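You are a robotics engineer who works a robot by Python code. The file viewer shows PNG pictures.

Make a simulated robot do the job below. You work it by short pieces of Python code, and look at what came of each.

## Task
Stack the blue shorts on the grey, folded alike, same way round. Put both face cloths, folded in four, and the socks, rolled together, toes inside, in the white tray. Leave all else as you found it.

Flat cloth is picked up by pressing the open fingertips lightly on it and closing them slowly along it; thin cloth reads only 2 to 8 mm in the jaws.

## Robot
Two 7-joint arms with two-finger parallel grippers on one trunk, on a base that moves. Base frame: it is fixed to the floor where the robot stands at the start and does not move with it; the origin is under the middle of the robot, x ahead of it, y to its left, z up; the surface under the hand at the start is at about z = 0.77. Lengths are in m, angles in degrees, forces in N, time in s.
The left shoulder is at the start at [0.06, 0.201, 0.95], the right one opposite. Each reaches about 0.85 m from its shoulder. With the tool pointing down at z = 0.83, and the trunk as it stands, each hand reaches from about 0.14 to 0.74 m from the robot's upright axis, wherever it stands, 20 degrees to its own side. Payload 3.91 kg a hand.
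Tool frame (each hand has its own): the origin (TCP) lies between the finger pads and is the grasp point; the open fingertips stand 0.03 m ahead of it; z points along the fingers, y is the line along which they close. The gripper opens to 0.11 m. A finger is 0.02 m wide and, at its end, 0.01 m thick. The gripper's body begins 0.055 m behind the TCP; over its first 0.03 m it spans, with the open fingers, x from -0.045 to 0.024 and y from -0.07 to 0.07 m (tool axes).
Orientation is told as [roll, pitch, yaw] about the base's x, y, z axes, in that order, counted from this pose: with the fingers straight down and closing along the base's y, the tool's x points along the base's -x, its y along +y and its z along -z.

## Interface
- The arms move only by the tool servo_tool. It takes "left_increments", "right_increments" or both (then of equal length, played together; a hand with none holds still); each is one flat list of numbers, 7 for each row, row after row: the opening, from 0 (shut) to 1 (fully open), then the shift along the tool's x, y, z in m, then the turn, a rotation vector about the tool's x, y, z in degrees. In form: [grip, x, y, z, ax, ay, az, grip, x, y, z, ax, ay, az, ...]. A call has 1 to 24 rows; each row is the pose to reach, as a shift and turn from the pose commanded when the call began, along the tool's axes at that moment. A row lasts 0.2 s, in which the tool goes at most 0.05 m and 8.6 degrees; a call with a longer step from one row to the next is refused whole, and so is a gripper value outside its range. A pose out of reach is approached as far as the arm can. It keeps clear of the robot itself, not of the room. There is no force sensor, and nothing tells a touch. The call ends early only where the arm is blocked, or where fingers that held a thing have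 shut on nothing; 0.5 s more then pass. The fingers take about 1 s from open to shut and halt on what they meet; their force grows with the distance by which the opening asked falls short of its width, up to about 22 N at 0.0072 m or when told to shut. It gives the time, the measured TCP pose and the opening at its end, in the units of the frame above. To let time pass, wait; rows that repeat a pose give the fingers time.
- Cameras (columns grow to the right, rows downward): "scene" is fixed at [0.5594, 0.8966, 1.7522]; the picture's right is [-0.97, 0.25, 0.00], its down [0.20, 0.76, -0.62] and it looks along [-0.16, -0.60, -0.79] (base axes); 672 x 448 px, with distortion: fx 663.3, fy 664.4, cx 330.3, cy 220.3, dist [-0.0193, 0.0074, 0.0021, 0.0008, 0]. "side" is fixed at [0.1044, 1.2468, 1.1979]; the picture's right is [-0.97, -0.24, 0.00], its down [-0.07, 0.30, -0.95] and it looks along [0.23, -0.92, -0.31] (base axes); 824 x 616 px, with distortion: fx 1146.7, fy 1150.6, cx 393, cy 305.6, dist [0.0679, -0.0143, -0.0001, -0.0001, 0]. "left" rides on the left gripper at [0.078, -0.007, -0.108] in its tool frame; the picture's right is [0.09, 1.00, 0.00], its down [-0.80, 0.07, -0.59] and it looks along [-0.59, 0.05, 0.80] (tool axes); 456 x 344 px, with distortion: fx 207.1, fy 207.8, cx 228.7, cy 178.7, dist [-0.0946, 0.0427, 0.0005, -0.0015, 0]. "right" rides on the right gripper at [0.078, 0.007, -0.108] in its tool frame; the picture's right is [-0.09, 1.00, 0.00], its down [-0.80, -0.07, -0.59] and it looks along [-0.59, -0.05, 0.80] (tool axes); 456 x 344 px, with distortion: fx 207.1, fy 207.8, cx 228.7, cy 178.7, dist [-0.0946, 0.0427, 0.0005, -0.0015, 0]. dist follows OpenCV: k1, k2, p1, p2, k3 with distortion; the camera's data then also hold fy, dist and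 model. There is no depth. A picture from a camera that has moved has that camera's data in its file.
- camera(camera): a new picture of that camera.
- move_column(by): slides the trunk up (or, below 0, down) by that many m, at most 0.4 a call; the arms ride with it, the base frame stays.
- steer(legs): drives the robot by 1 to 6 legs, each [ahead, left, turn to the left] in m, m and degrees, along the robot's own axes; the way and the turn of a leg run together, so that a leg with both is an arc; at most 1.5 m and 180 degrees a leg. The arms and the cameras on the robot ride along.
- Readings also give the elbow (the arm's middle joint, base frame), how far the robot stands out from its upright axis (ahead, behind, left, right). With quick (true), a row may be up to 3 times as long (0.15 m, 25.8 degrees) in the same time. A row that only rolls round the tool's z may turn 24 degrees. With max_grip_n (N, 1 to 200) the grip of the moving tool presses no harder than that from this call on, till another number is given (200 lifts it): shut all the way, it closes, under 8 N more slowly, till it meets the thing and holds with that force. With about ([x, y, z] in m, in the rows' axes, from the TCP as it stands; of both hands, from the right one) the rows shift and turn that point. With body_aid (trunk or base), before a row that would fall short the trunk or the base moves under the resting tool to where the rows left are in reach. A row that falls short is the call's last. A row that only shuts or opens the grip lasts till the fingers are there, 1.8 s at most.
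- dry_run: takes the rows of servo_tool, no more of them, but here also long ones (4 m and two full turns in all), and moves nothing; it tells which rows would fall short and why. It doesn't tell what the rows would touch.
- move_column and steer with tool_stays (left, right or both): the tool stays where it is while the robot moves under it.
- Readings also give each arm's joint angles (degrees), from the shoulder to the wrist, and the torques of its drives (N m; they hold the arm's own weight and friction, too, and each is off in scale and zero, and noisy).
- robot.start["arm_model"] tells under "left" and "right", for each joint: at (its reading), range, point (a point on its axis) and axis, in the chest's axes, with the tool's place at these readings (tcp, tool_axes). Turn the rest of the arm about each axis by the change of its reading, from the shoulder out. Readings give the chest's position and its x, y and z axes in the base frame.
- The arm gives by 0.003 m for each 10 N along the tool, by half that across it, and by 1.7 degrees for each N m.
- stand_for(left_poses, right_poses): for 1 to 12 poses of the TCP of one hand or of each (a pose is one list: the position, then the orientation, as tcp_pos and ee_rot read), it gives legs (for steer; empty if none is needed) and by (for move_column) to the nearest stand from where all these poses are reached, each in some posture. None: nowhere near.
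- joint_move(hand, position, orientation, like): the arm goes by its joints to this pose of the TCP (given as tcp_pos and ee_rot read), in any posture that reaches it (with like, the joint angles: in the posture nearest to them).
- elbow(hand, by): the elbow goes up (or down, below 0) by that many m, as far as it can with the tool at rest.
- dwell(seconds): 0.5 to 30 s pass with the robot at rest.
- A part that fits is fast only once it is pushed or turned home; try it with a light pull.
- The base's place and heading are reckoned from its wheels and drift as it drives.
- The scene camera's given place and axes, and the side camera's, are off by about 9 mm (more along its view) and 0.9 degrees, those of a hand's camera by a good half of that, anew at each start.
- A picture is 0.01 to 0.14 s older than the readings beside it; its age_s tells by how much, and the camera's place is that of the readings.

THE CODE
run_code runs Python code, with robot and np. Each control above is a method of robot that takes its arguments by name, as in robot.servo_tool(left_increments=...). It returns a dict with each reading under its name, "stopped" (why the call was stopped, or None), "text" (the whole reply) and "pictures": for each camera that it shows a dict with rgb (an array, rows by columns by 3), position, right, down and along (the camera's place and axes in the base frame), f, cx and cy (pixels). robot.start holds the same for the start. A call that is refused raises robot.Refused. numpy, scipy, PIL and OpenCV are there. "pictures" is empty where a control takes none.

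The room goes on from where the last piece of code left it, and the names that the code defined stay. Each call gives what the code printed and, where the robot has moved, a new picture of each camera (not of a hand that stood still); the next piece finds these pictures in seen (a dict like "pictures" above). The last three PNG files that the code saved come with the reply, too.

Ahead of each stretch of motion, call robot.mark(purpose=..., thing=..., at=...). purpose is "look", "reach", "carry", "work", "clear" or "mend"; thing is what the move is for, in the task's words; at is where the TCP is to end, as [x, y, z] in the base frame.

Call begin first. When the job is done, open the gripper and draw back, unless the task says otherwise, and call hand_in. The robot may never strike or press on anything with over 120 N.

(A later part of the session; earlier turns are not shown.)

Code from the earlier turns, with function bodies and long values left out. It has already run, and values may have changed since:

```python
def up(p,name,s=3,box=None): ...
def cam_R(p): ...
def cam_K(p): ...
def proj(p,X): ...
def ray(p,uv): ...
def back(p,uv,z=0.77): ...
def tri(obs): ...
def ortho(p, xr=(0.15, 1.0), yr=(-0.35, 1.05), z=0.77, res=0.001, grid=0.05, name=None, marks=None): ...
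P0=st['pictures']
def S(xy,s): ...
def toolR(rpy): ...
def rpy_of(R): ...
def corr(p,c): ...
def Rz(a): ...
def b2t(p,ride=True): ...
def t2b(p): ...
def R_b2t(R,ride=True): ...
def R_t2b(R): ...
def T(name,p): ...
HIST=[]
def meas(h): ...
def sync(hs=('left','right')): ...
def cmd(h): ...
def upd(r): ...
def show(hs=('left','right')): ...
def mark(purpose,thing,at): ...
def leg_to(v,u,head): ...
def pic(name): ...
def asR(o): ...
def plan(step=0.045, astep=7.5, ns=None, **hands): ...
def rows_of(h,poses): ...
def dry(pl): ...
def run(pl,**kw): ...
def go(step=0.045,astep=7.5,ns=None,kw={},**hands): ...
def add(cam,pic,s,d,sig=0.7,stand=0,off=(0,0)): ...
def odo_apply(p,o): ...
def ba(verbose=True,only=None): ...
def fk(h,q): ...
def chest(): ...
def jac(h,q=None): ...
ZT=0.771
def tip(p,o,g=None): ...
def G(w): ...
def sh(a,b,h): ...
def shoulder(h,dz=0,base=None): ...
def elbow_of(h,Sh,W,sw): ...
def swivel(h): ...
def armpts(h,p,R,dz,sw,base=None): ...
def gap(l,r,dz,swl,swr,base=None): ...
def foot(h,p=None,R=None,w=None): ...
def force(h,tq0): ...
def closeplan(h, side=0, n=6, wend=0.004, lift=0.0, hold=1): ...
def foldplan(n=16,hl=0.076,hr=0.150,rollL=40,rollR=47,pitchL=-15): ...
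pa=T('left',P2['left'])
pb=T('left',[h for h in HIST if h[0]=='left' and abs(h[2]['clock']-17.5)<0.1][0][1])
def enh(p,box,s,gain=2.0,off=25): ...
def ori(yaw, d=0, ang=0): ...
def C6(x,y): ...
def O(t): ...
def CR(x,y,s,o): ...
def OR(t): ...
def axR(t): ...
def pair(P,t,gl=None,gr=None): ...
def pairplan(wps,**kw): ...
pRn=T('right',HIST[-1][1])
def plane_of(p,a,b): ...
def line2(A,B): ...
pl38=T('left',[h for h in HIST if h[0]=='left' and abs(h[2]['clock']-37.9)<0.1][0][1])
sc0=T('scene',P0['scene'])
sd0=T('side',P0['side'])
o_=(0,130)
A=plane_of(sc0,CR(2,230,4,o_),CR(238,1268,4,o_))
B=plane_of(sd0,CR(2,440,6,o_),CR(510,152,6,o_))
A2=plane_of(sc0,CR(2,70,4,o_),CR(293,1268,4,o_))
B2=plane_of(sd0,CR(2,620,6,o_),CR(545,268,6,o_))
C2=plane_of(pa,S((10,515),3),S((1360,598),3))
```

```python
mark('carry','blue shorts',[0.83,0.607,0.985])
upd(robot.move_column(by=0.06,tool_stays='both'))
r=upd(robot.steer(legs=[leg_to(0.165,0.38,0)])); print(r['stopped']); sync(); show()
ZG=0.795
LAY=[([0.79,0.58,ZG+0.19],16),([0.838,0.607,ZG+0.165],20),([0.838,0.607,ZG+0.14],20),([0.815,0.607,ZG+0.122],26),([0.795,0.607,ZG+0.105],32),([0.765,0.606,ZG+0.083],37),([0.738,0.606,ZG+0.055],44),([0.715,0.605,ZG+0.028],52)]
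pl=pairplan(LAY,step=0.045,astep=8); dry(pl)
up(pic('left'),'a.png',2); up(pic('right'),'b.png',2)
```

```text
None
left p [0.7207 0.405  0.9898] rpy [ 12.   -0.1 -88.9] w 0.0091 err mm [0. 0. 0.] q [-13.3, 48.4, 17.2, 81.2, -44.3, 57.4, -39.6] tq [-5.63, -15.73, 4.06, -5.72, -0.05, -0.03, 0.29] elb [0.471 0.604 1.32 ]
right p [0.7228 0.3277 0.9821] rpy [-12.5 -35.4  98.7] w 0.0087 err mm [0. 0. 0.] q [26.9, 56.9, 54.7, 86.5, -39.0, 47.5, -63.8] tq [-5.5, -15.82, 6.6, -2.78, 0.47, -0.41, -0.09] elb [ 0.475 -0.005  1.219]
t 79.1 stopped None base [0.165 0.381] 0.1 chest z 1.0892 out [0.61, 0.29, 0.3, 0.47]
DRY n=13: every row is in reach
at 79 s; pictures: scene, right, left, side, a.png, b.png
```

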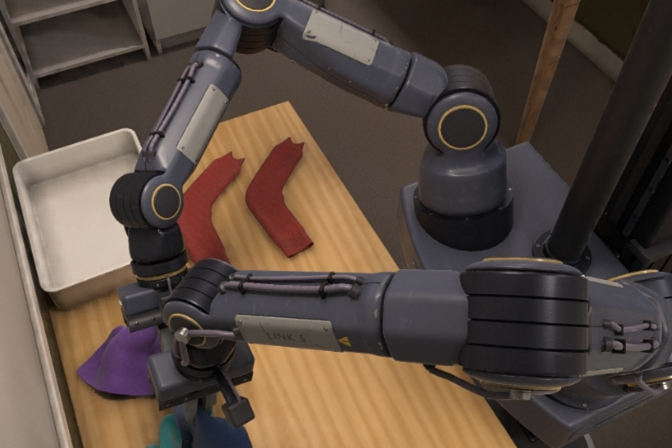

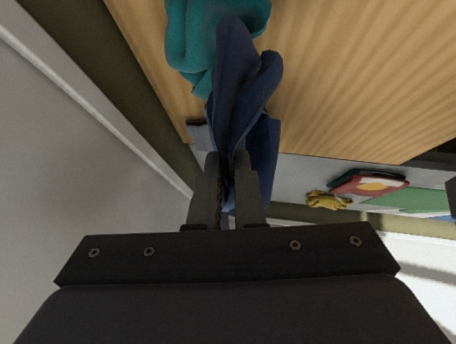

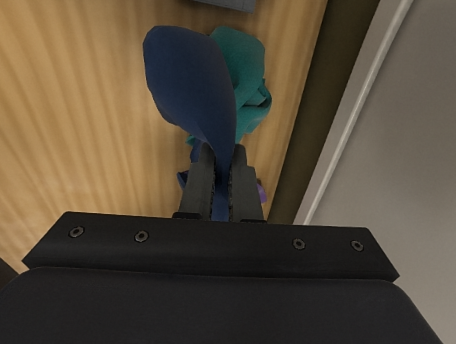

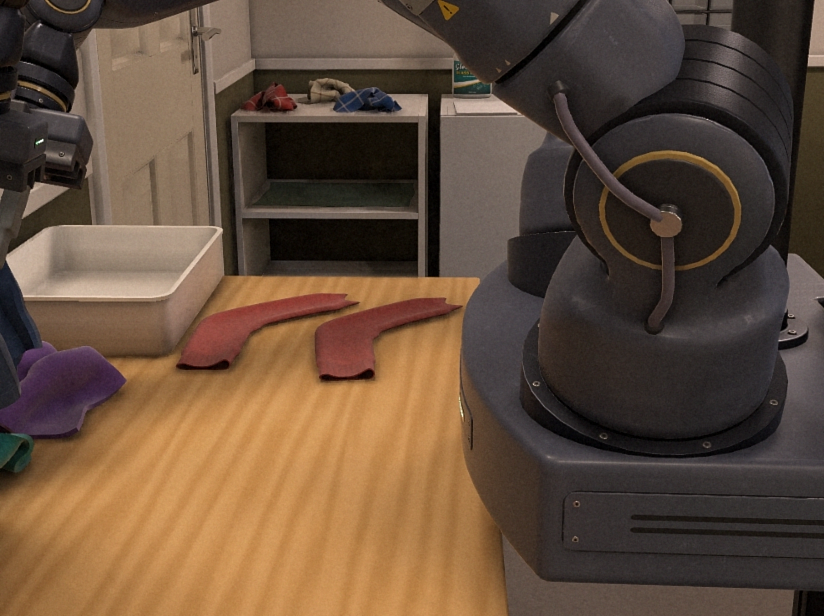

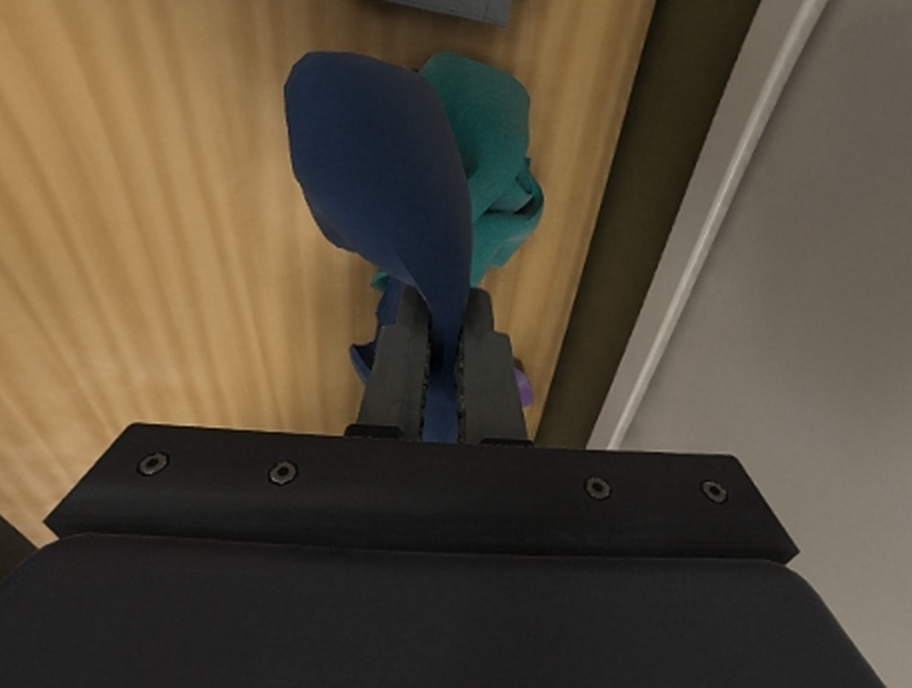

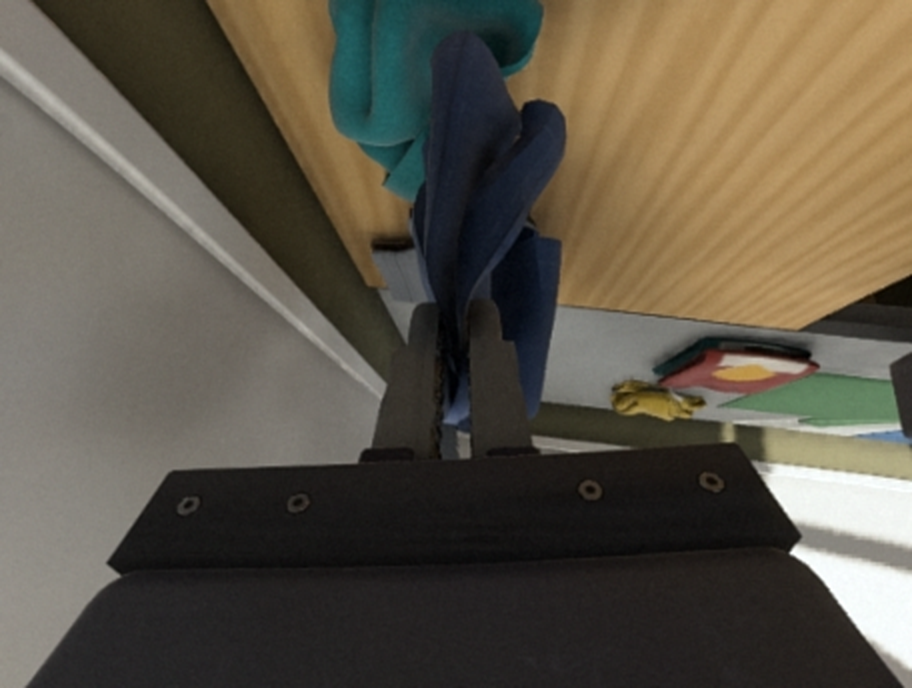

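```python
pL=T('left',HIST[-2][1]); print('back edge',back(pL,[S((655,5),2),S((590,260),2),S((532,440),2)],ZT).round(4))
print('ref', back(pa,[S((832,449),3),S((440,425),3),S((5,397),3)],ZT).round(4))
pl=pairplan([([0.72,0.43,ZG+0.225],13),([0.76,0.56,ZG+0.215],16),([0.825,0.607,ZG+0.175],20)],step=0.035,astep=6); r=dry(pl)
if 'every row' in r['text']:
    run(pl); show()
    pL=pic('left'); pR=pic('right'); enh(pL,(60,0,340,230),4,1.8,0).save('a.png'); enh(pR,(100,0,380,230),4,1.8,0).save('b.png')
    ortho(pL,xr=(0.62,0.95),yr=(0.40,0.80),z=0.792,res=0.0005,name='c.png')
```

```text
back edge [[0.8964 0.5299 0.771 ]
 [0.9037 0.3444 0.771 ]
 [0.8994 0.1045 0.771 ]]
ref [[0.8902 0.716  0.771 ]
 [0.8988 0.4461 0.771 ]
 [0.9045 0.1499 0.771 ]]
DRY n=9: every row is in reach
left p [0.8143 0.606  0.9982] rpy [ 19.9   0.1 -88.5] w 0.0091 err mm [-0.5 -0.7  0. ] q [7.6, 45.1, 16.2, 71.9, -42.5, 50.9, -66.2] tq [-6.3, -16.95, 4.03, -6.1, -0.06, -0.4, 0.22] elb [0.463 0.693 1.303]
right p [0.8192 0.5314 0.9889] rpy [-21.9 -34.  104. ] w 0.0088 err mm [-0.4  0.3  0.1] q [-6.8, 76.2, 47.4, 48.4, -44.8, 48.6, -59.9] tq [-6.68, -18.9, 5.4, -3.01, 0.33, -0.49, -0.06] elb [0.55  0.188 1.178]
t 83.4 stopped None base [0.165 0.381] 0.1 chest z 1.0891 out [0.7, 0.29, 0.39, 0.29]
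at 83 s; pictures: scene, right, left, side, a.png, b.png, c.png
```

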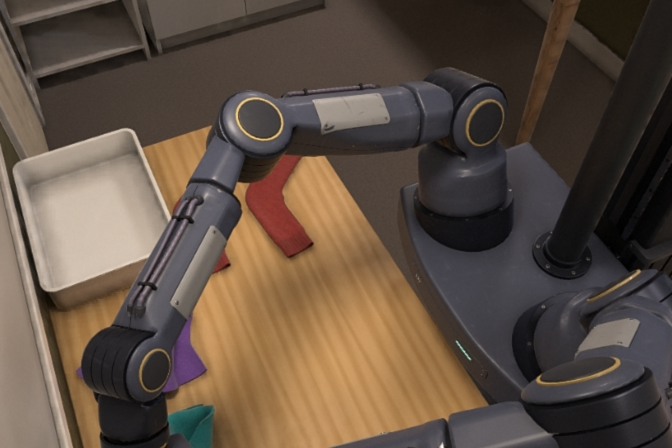

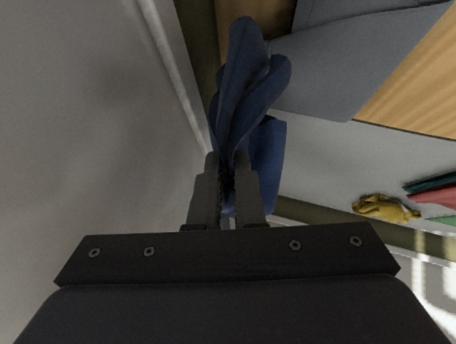

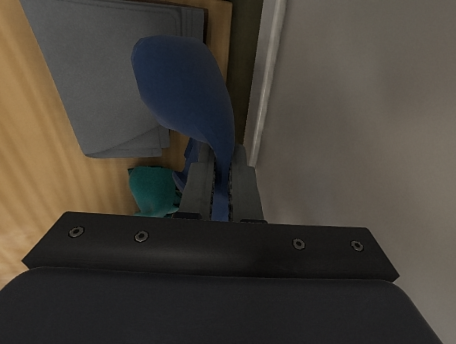

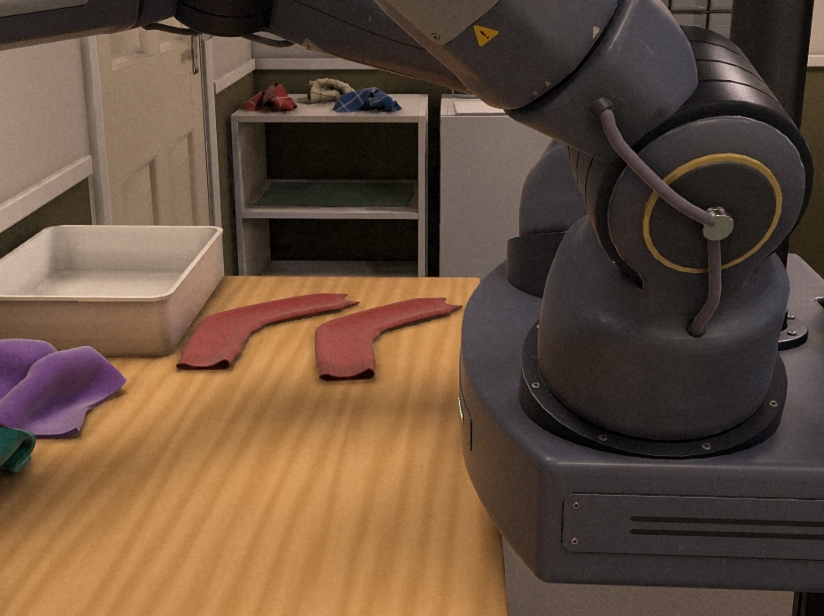

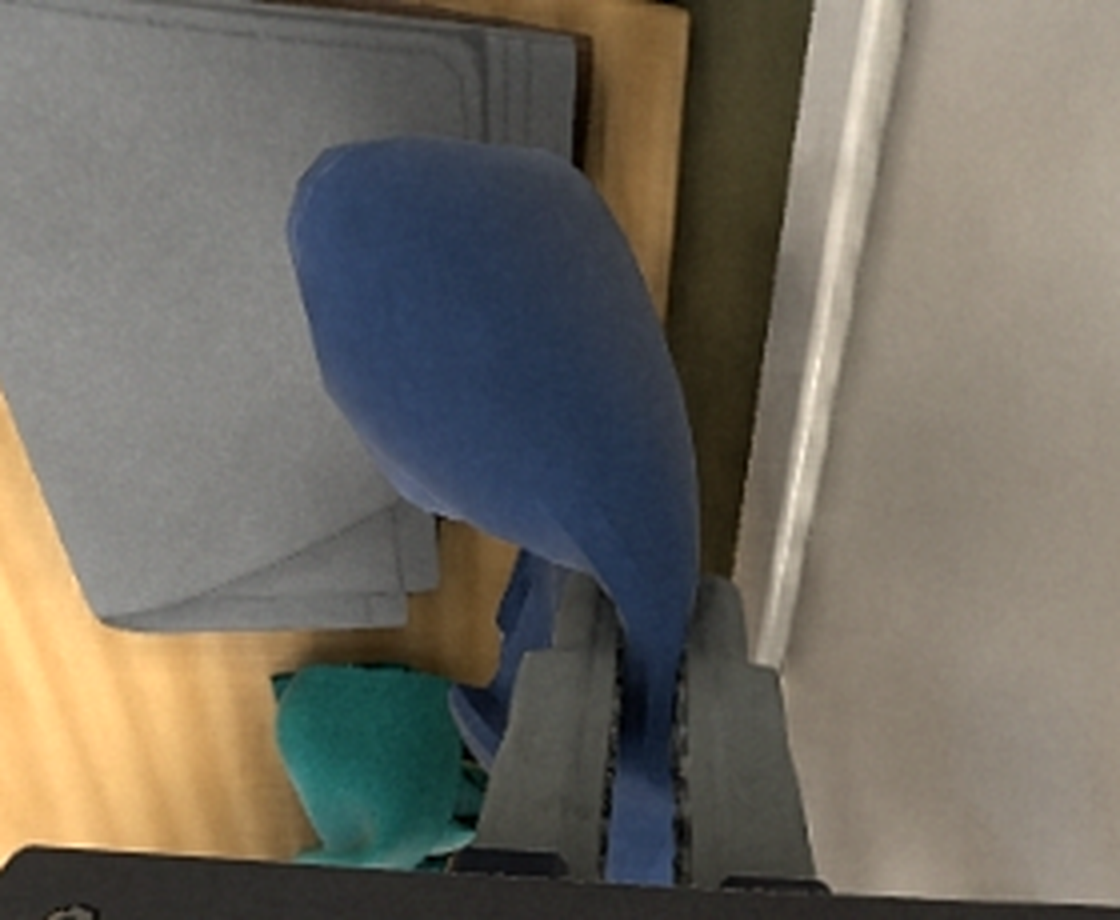

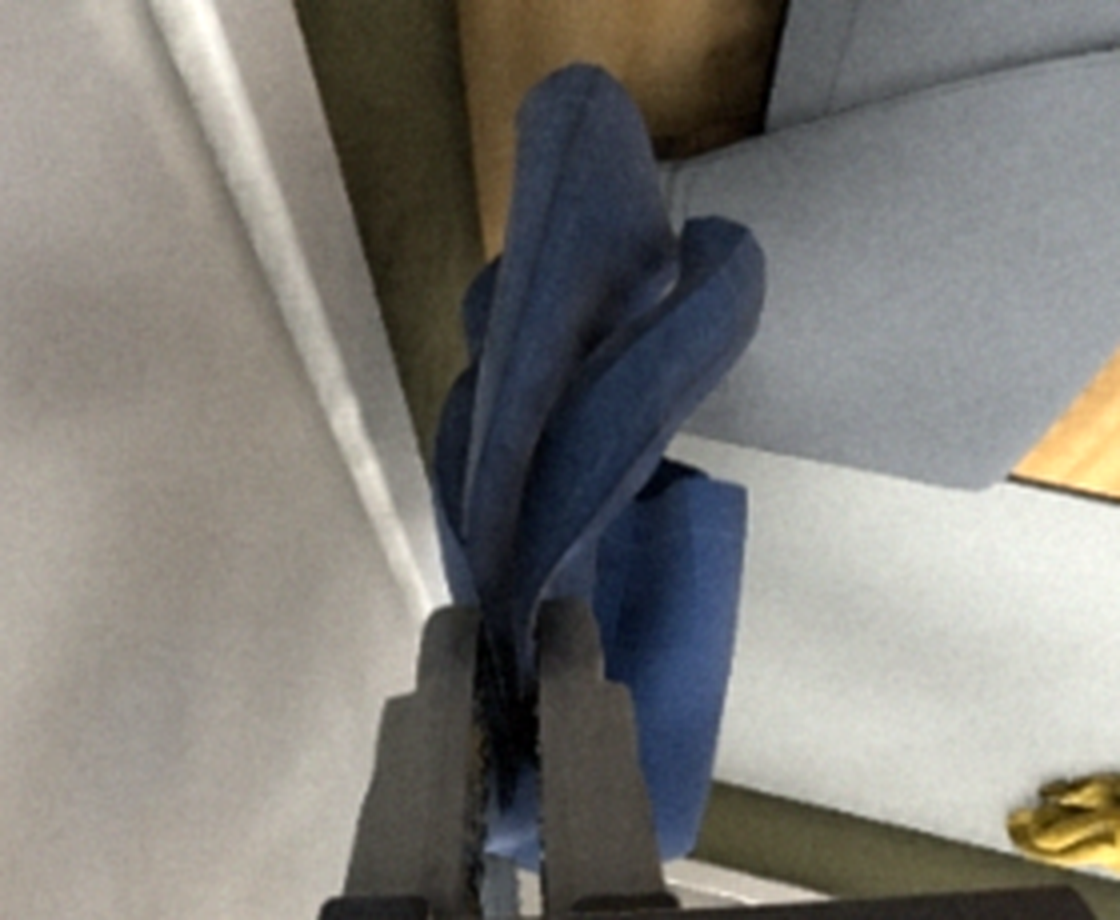

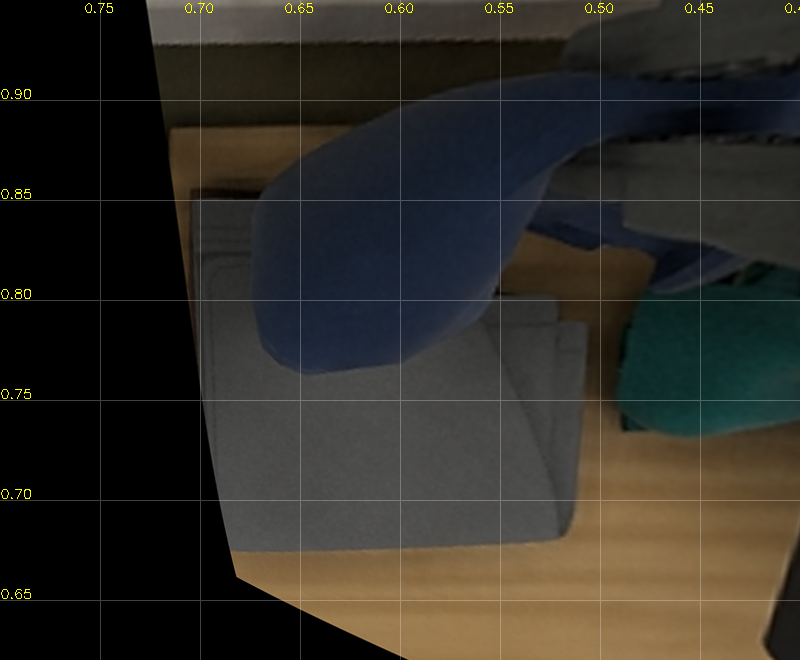

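```python
U=0.613
LAY=[([0.841,U,ZG+0.163],21),([0.841,U,ZG+0.142],21),([0.818,U,ZG+0.124],26),([0.797,U,ZG+0.106],32),([0.768,U,ZG+0.088],37)]
pl=pairplan(LAY,step=0.016,astep=6); r=dry(pl)
if 'every row' in r['text']:
    mark('carry','blue shorts',[0.69,U,0.84]); run(pl); show()
    pL=pic('left'); pR=pic('right'); enh(pL,(60,0,340,230),4,1.8,0).save('a.png'); enh(pR,(100,0,380,230),4,1.8,0).save('b.png')
```

```text
DRY n=11: every row is in reach
left p [0.7494 0.6114 0.9077] rpy [ 37.1  -0.1 -88.6] w 0.009 err mm [-0.6 -1.1  0.7] q [-28.6, 52.1, -46.0, 104.4, -65.3, -13.8, -17.6] tq [-4.9, -12.4, -1.43, -4.89, 0.27, -0.1, 0.2] elb [0.459 0.533 1.328]
right p [0.7575 0.5363 0.8982] rpy [-40.8 -29.  113.9] w 0.0086 err mm [ 0.  -0.7 -0.7] q [-17.6, 67.9, 11.4, 79.5, -61.6, 0.4, -28.1] tq [-6.0, -17.39, 4.12, -4.84, 0.0, -0.71, -0.01] elb [0.522 0.224 1.24 ]
t 89.8 stopped None base [0.165 0.381] 0.1 chest z 1.0885 out [0.62, 0.29, 0.33, 0.29]
at 90 s; pictures: scene, right, left, side, a.png, b.png
```

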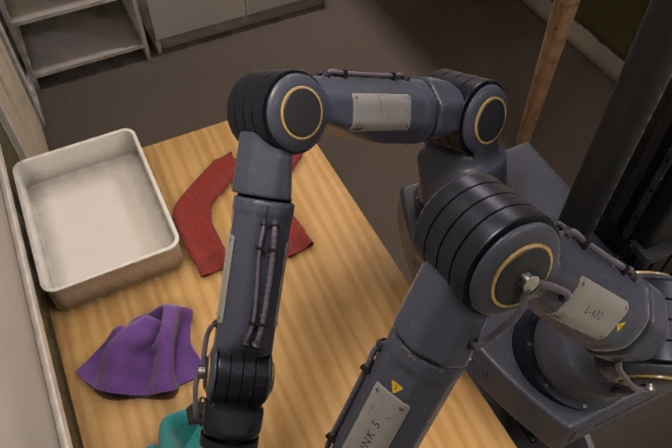

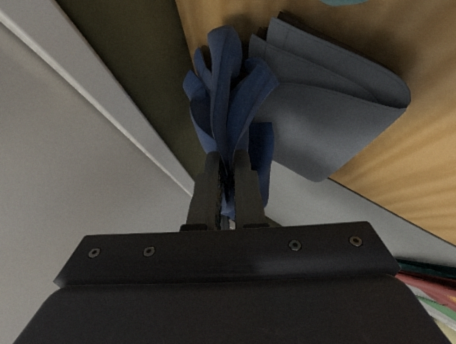

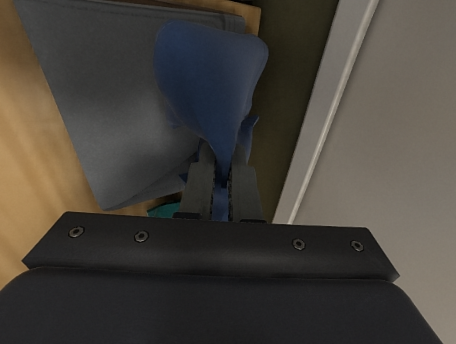

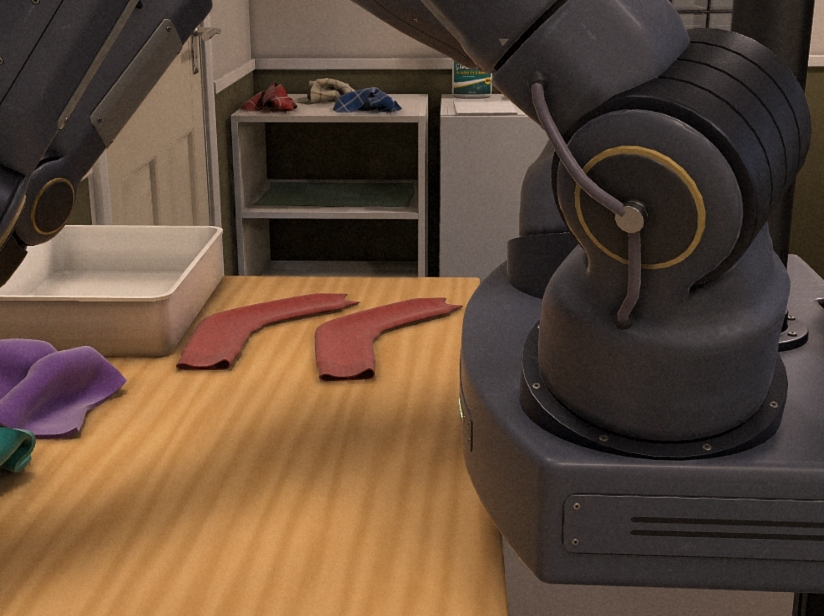

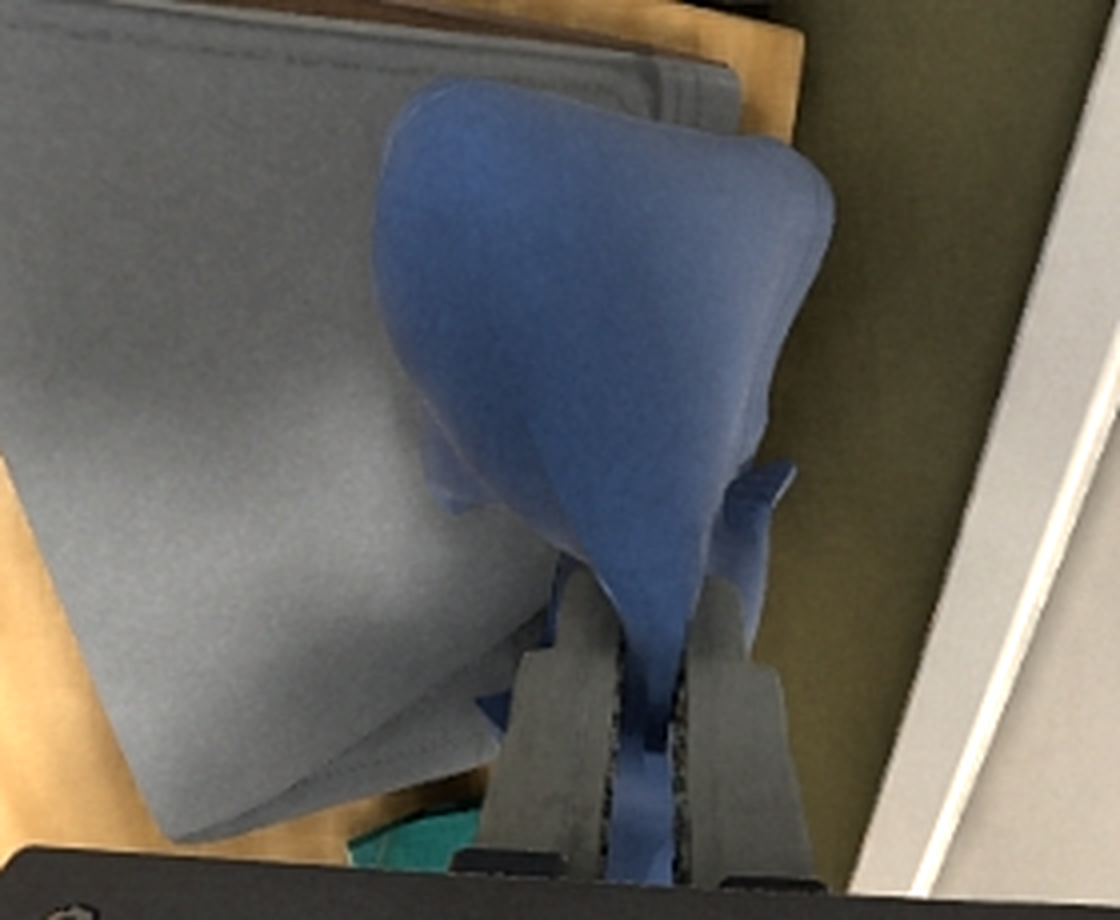

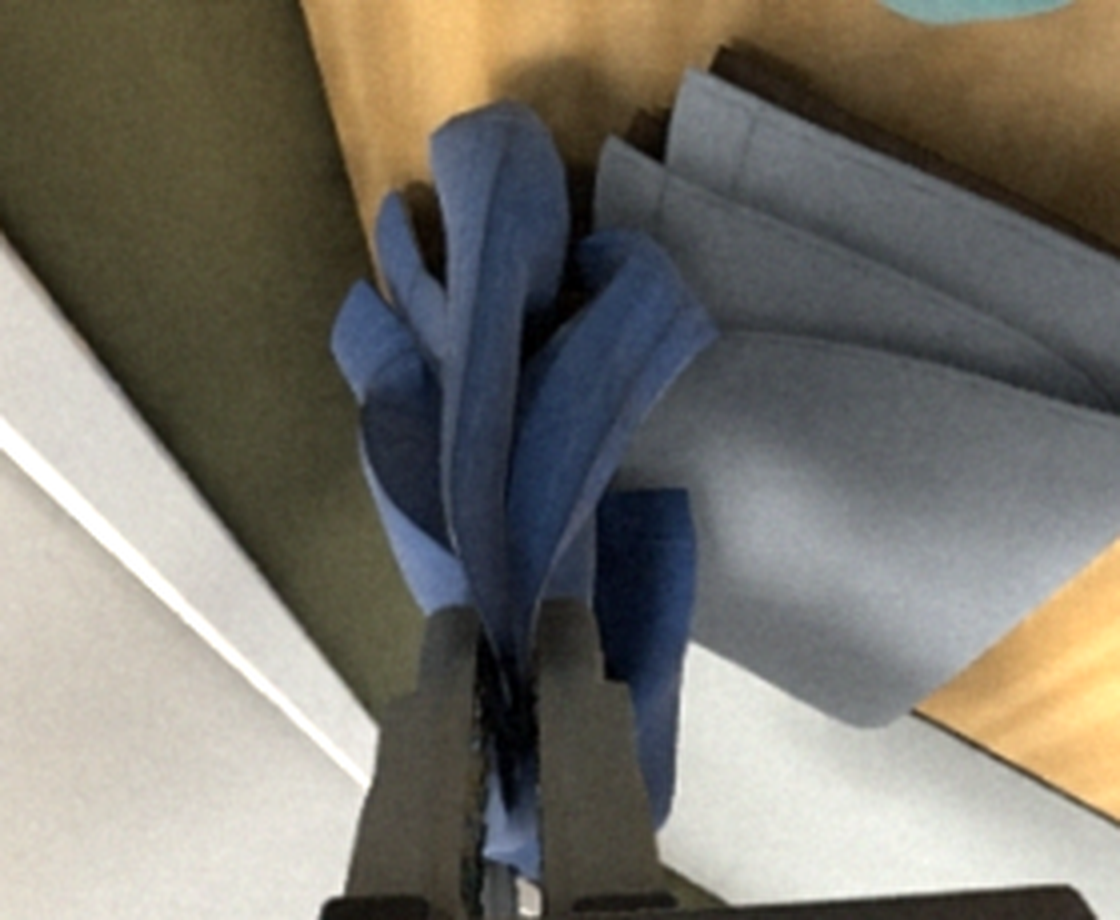

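```python
LAY=[([0.748,U,ZG+0.076],41),([0.728,U,ZG+0.058],46),([0.715,U,ZG+0.04],50),([0.709,U,ZG+0.027],53)]
pl=pairplan(LAY,step=0.014,astep=6); r=dry(pl)
if 'every row' in r['text']:
    run(pl); show()
    pL=pic('left'); pR=pic('right'); enh(pL,(60,0,340,230),4,1.8,0).save('a.png'); enh(pR,(100,0,380,230),4,1.8,0).save('b.png')
```

```text
DRY n=9: every row is in reach
left p [0.6844 0.6119 0.8404] rpy [ 53.2   0.  -88.6] w 0.0088 err mm [-0.6 -0.5  0.3] q [-24.0, 66.2, -42.6, 121.3, -8.9, -53.0, -67.2] tq [-5.0, -12.92, -1.39, -1.51, 0.36, -0.58, 0.3] elb [0.507 0.51  1.261]
right p [0.6939 0.5367 0.8335] rpy [-56.8 -21.8 121. ] w 0.0085 err mm [-0.7 -0.2 -0.3] q [-49.2, 81.2, -28.7, 94.8, -16.9, -42.9, -43.1] tq [-4.87, -16.31, -0.67, -2.79, 0.28, -0.87, -0.12] elb [0.443 0.399 1.225]
t 93.0 stopped None base [0.165 0.381] 0.1 chest z 1.0894 out [0.56, 0.29, 0.33, 0.3]
at 93 s; pictures: scene, right, left, side, a.png, b.png
```

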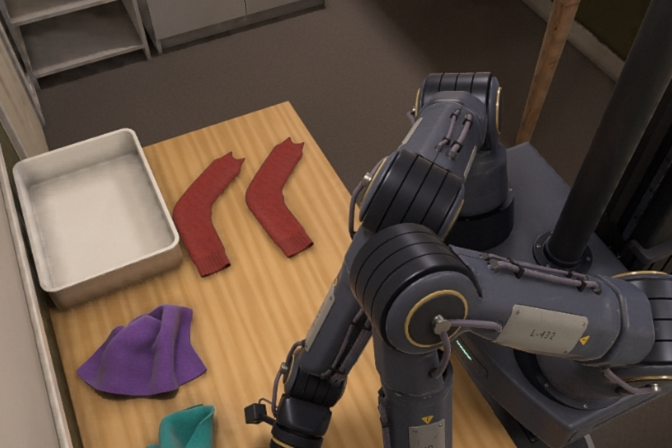

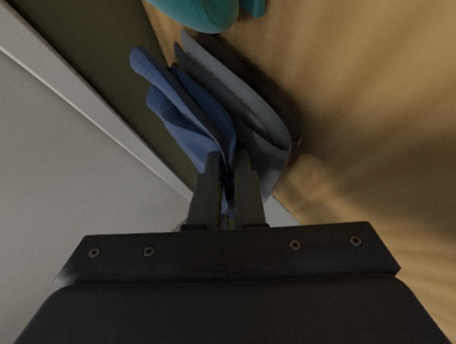

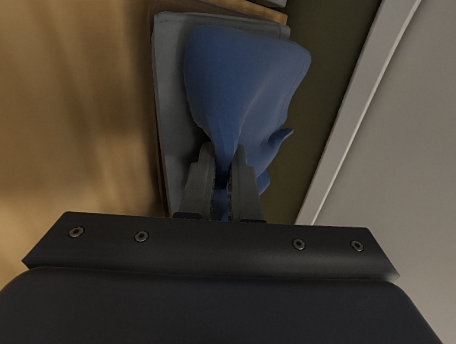

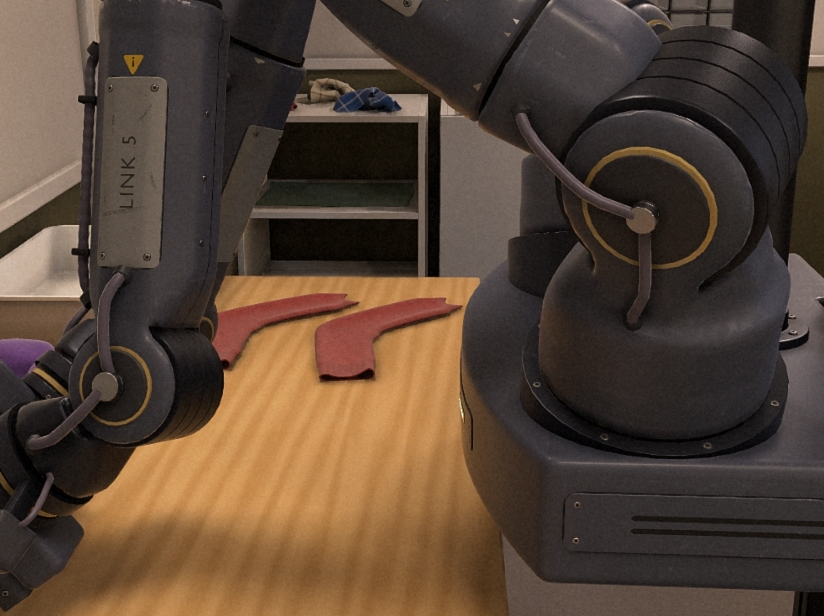

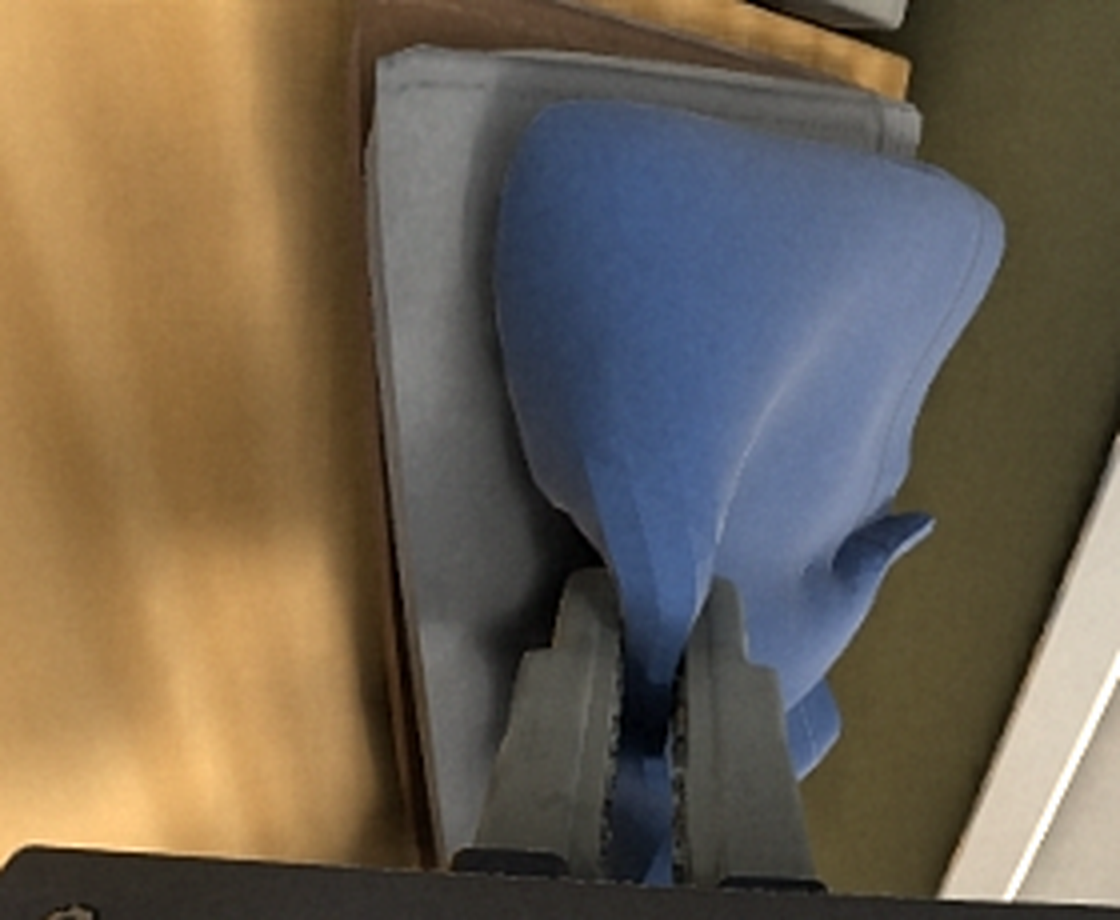

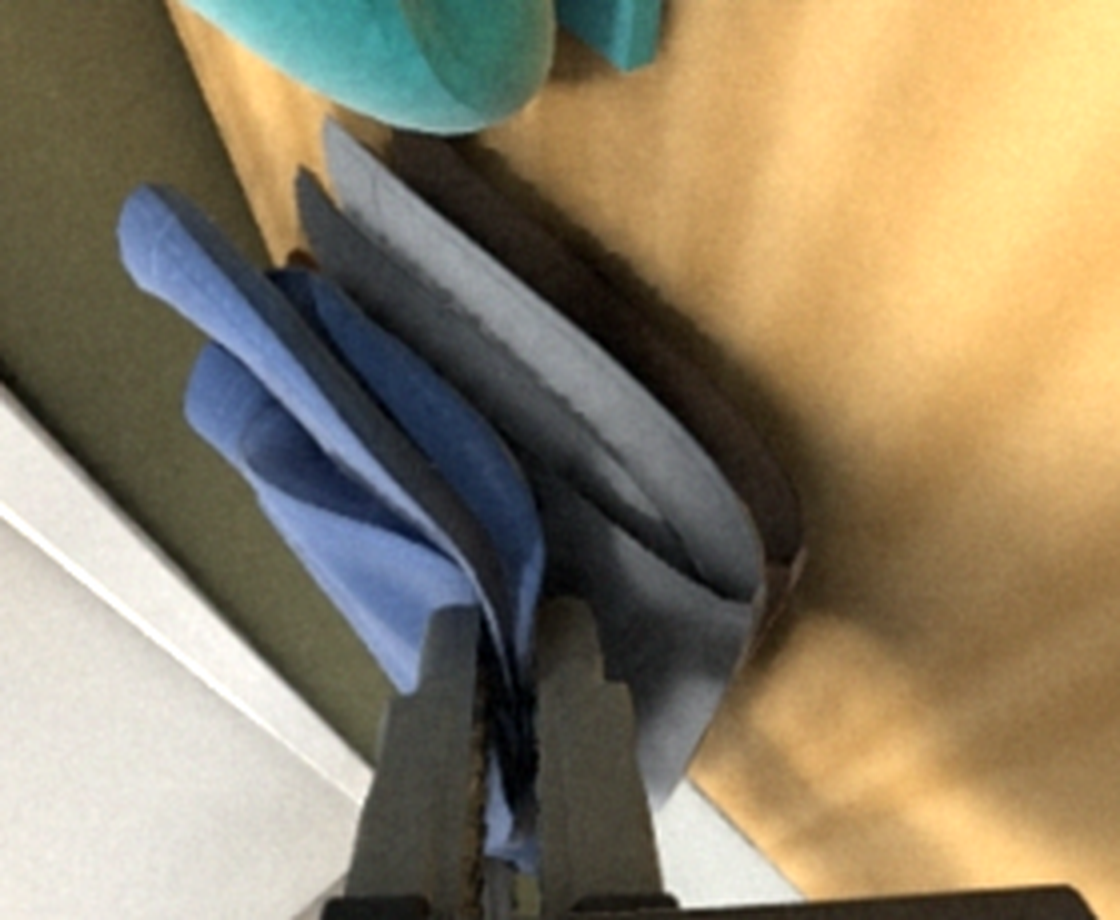

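```python
show()
pL=pic('left'); pR=pic('right')
for z in (0.805,0.82): print(z,back(pL,[CR(545,105,4,(60,0)),CR(500,230,4,(60,0)),CR(1000,230,4,(60,0)),CR(930,165,4,(60,0))],z).round(3).tolist())
print('grey',back(pL,[CR(380,58,4,(60,0)),CR(918,108,4,(60,0))],0.795).round(3).tolist())
```

```text
left p [0.6844 0.6119 0.8404] rpy [ 53.2   0.  -88.6] w 0.0088 err mm [-0.6 -0.5  0.3] q [-24.0, 66.2, -42.6, 121.3, -8.9, -53.0, -67.2] tq [-5.0, -12.92, -1.39, -1.51, 0.36, -0.58, 0.3] elb [0.507 0.51  1.261]
right p [0.6939 0.5367 0.8335] rpy [-56.8 -21.8 121. ] w 0.0085 err mm [-0.7 -0.2 -0.3] q [-49.2, 81.2, -28.7, 94.8, -16.9, -42.9, -43.1] tq [-4.87, -16.31, -0.67, -2.79, 0.28, -0.87, -0.12] elb [0.443 0.399 1.225]
t 93.0 stopped None base [0.165 0.381] 0.1 chest z 1.0894 out [0.56, 0.29, 0.33, 0.3]
0.805 [[0.696, 0.689, 0.805], [0.688, 0.674, 0.805], [0.908, 0.676, 0.805], [0.836, 0.69, 0.805]]
0.82 [[0.681, 0.689, 0.82], [0.674, 0.676, 0.82], [0.86, 0.677, 0.82], [0.799, 0.689, 0.82]]
grey [[0.677, 0.692, 0.795], [0.844, 0.703, 0.795]]
at 93 s; pictures: none, as the robot has not moved
```

```python
pl_c,Rl_c=cmd('left'); pr_c,Rr_c=cmd('right'); g=G(0.03)
L=[(pl_c,Rl_c,0),(pl_c,Rl_c,g),(pl_c+[-0.055,0,0.012],Rl_c,g),(pl_c+[-0.08,0,0.06],axR(-12)@Rl_c,G(0.05)),tip([0.66,0.585,0.97],ori(0,0,10),G(0.09))]
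Rr=[(pr_c,Rr_c,g),(pr_c+[-0.03,-0.018,0.012],Rr_c,g),(pr_c+[-0.065,-0.04,0.04],Rr_c,g),(pr_c+[-0.085,-0.09,0.09],axR(-12)@Rr_c,G(0.05)),tip([0.70,0.26,0.96],ori(0,0,5),G(0.09))]
pl=plan(step=[.02,.015,.02,.035,.045],ns=[2,3,0,0,0],astep=8.4,left=L,right=Rr); r=dry(pl)
if 'every row' in r['text']:
    mark('clear','blue shorts',[0.655,0.585,1.0]); run(pl); show()
    pL=pic('left'); pR=pic('right'); up(pL,'a.png',3); up(pR,'b.png',3)
    ortho(pL,xr=(0.60,0.93),yr=(0.42,0.80),z=0.81,res=0.0005,name='c.png')
```

```text
DRY n=25: every row is in reach
left p [0.6538 0.5838 0.9999] rpy [ -0.1 -10.1   0.1] w 0.0898 err mm [-1.  -1.2  0.4] q [-46.8, 39.3, -58.5, 102.9, 19.5, 43.4, -15.9] tq [-3.73, -9.07, -1.09, -5.63, 0.11, -0.19, 0.21] elb [0.372 0.525 1.389]
right p [0.6965 0.259  0.9892] rpy [-0.  -4.7  0. ] w 0.09 err mm [-0.8 -1.  -0.7] q [-32.8, 43.4, -29.0, 87.0, -1.4, 52.4, 10.7] tq [-4.99, -12.82, 0.81, -5.62, -0.02, -0.01, -0.07] elb [0.419 0.213 1.364]
t 99.5 stopped None base [0.165 0.381] 0.1 chest z 1.09 out [0.57, 0.29, 0.3, 0.3]
at 100 s; pictures: scene, right, left, side, a.png, b.png, c.png
```

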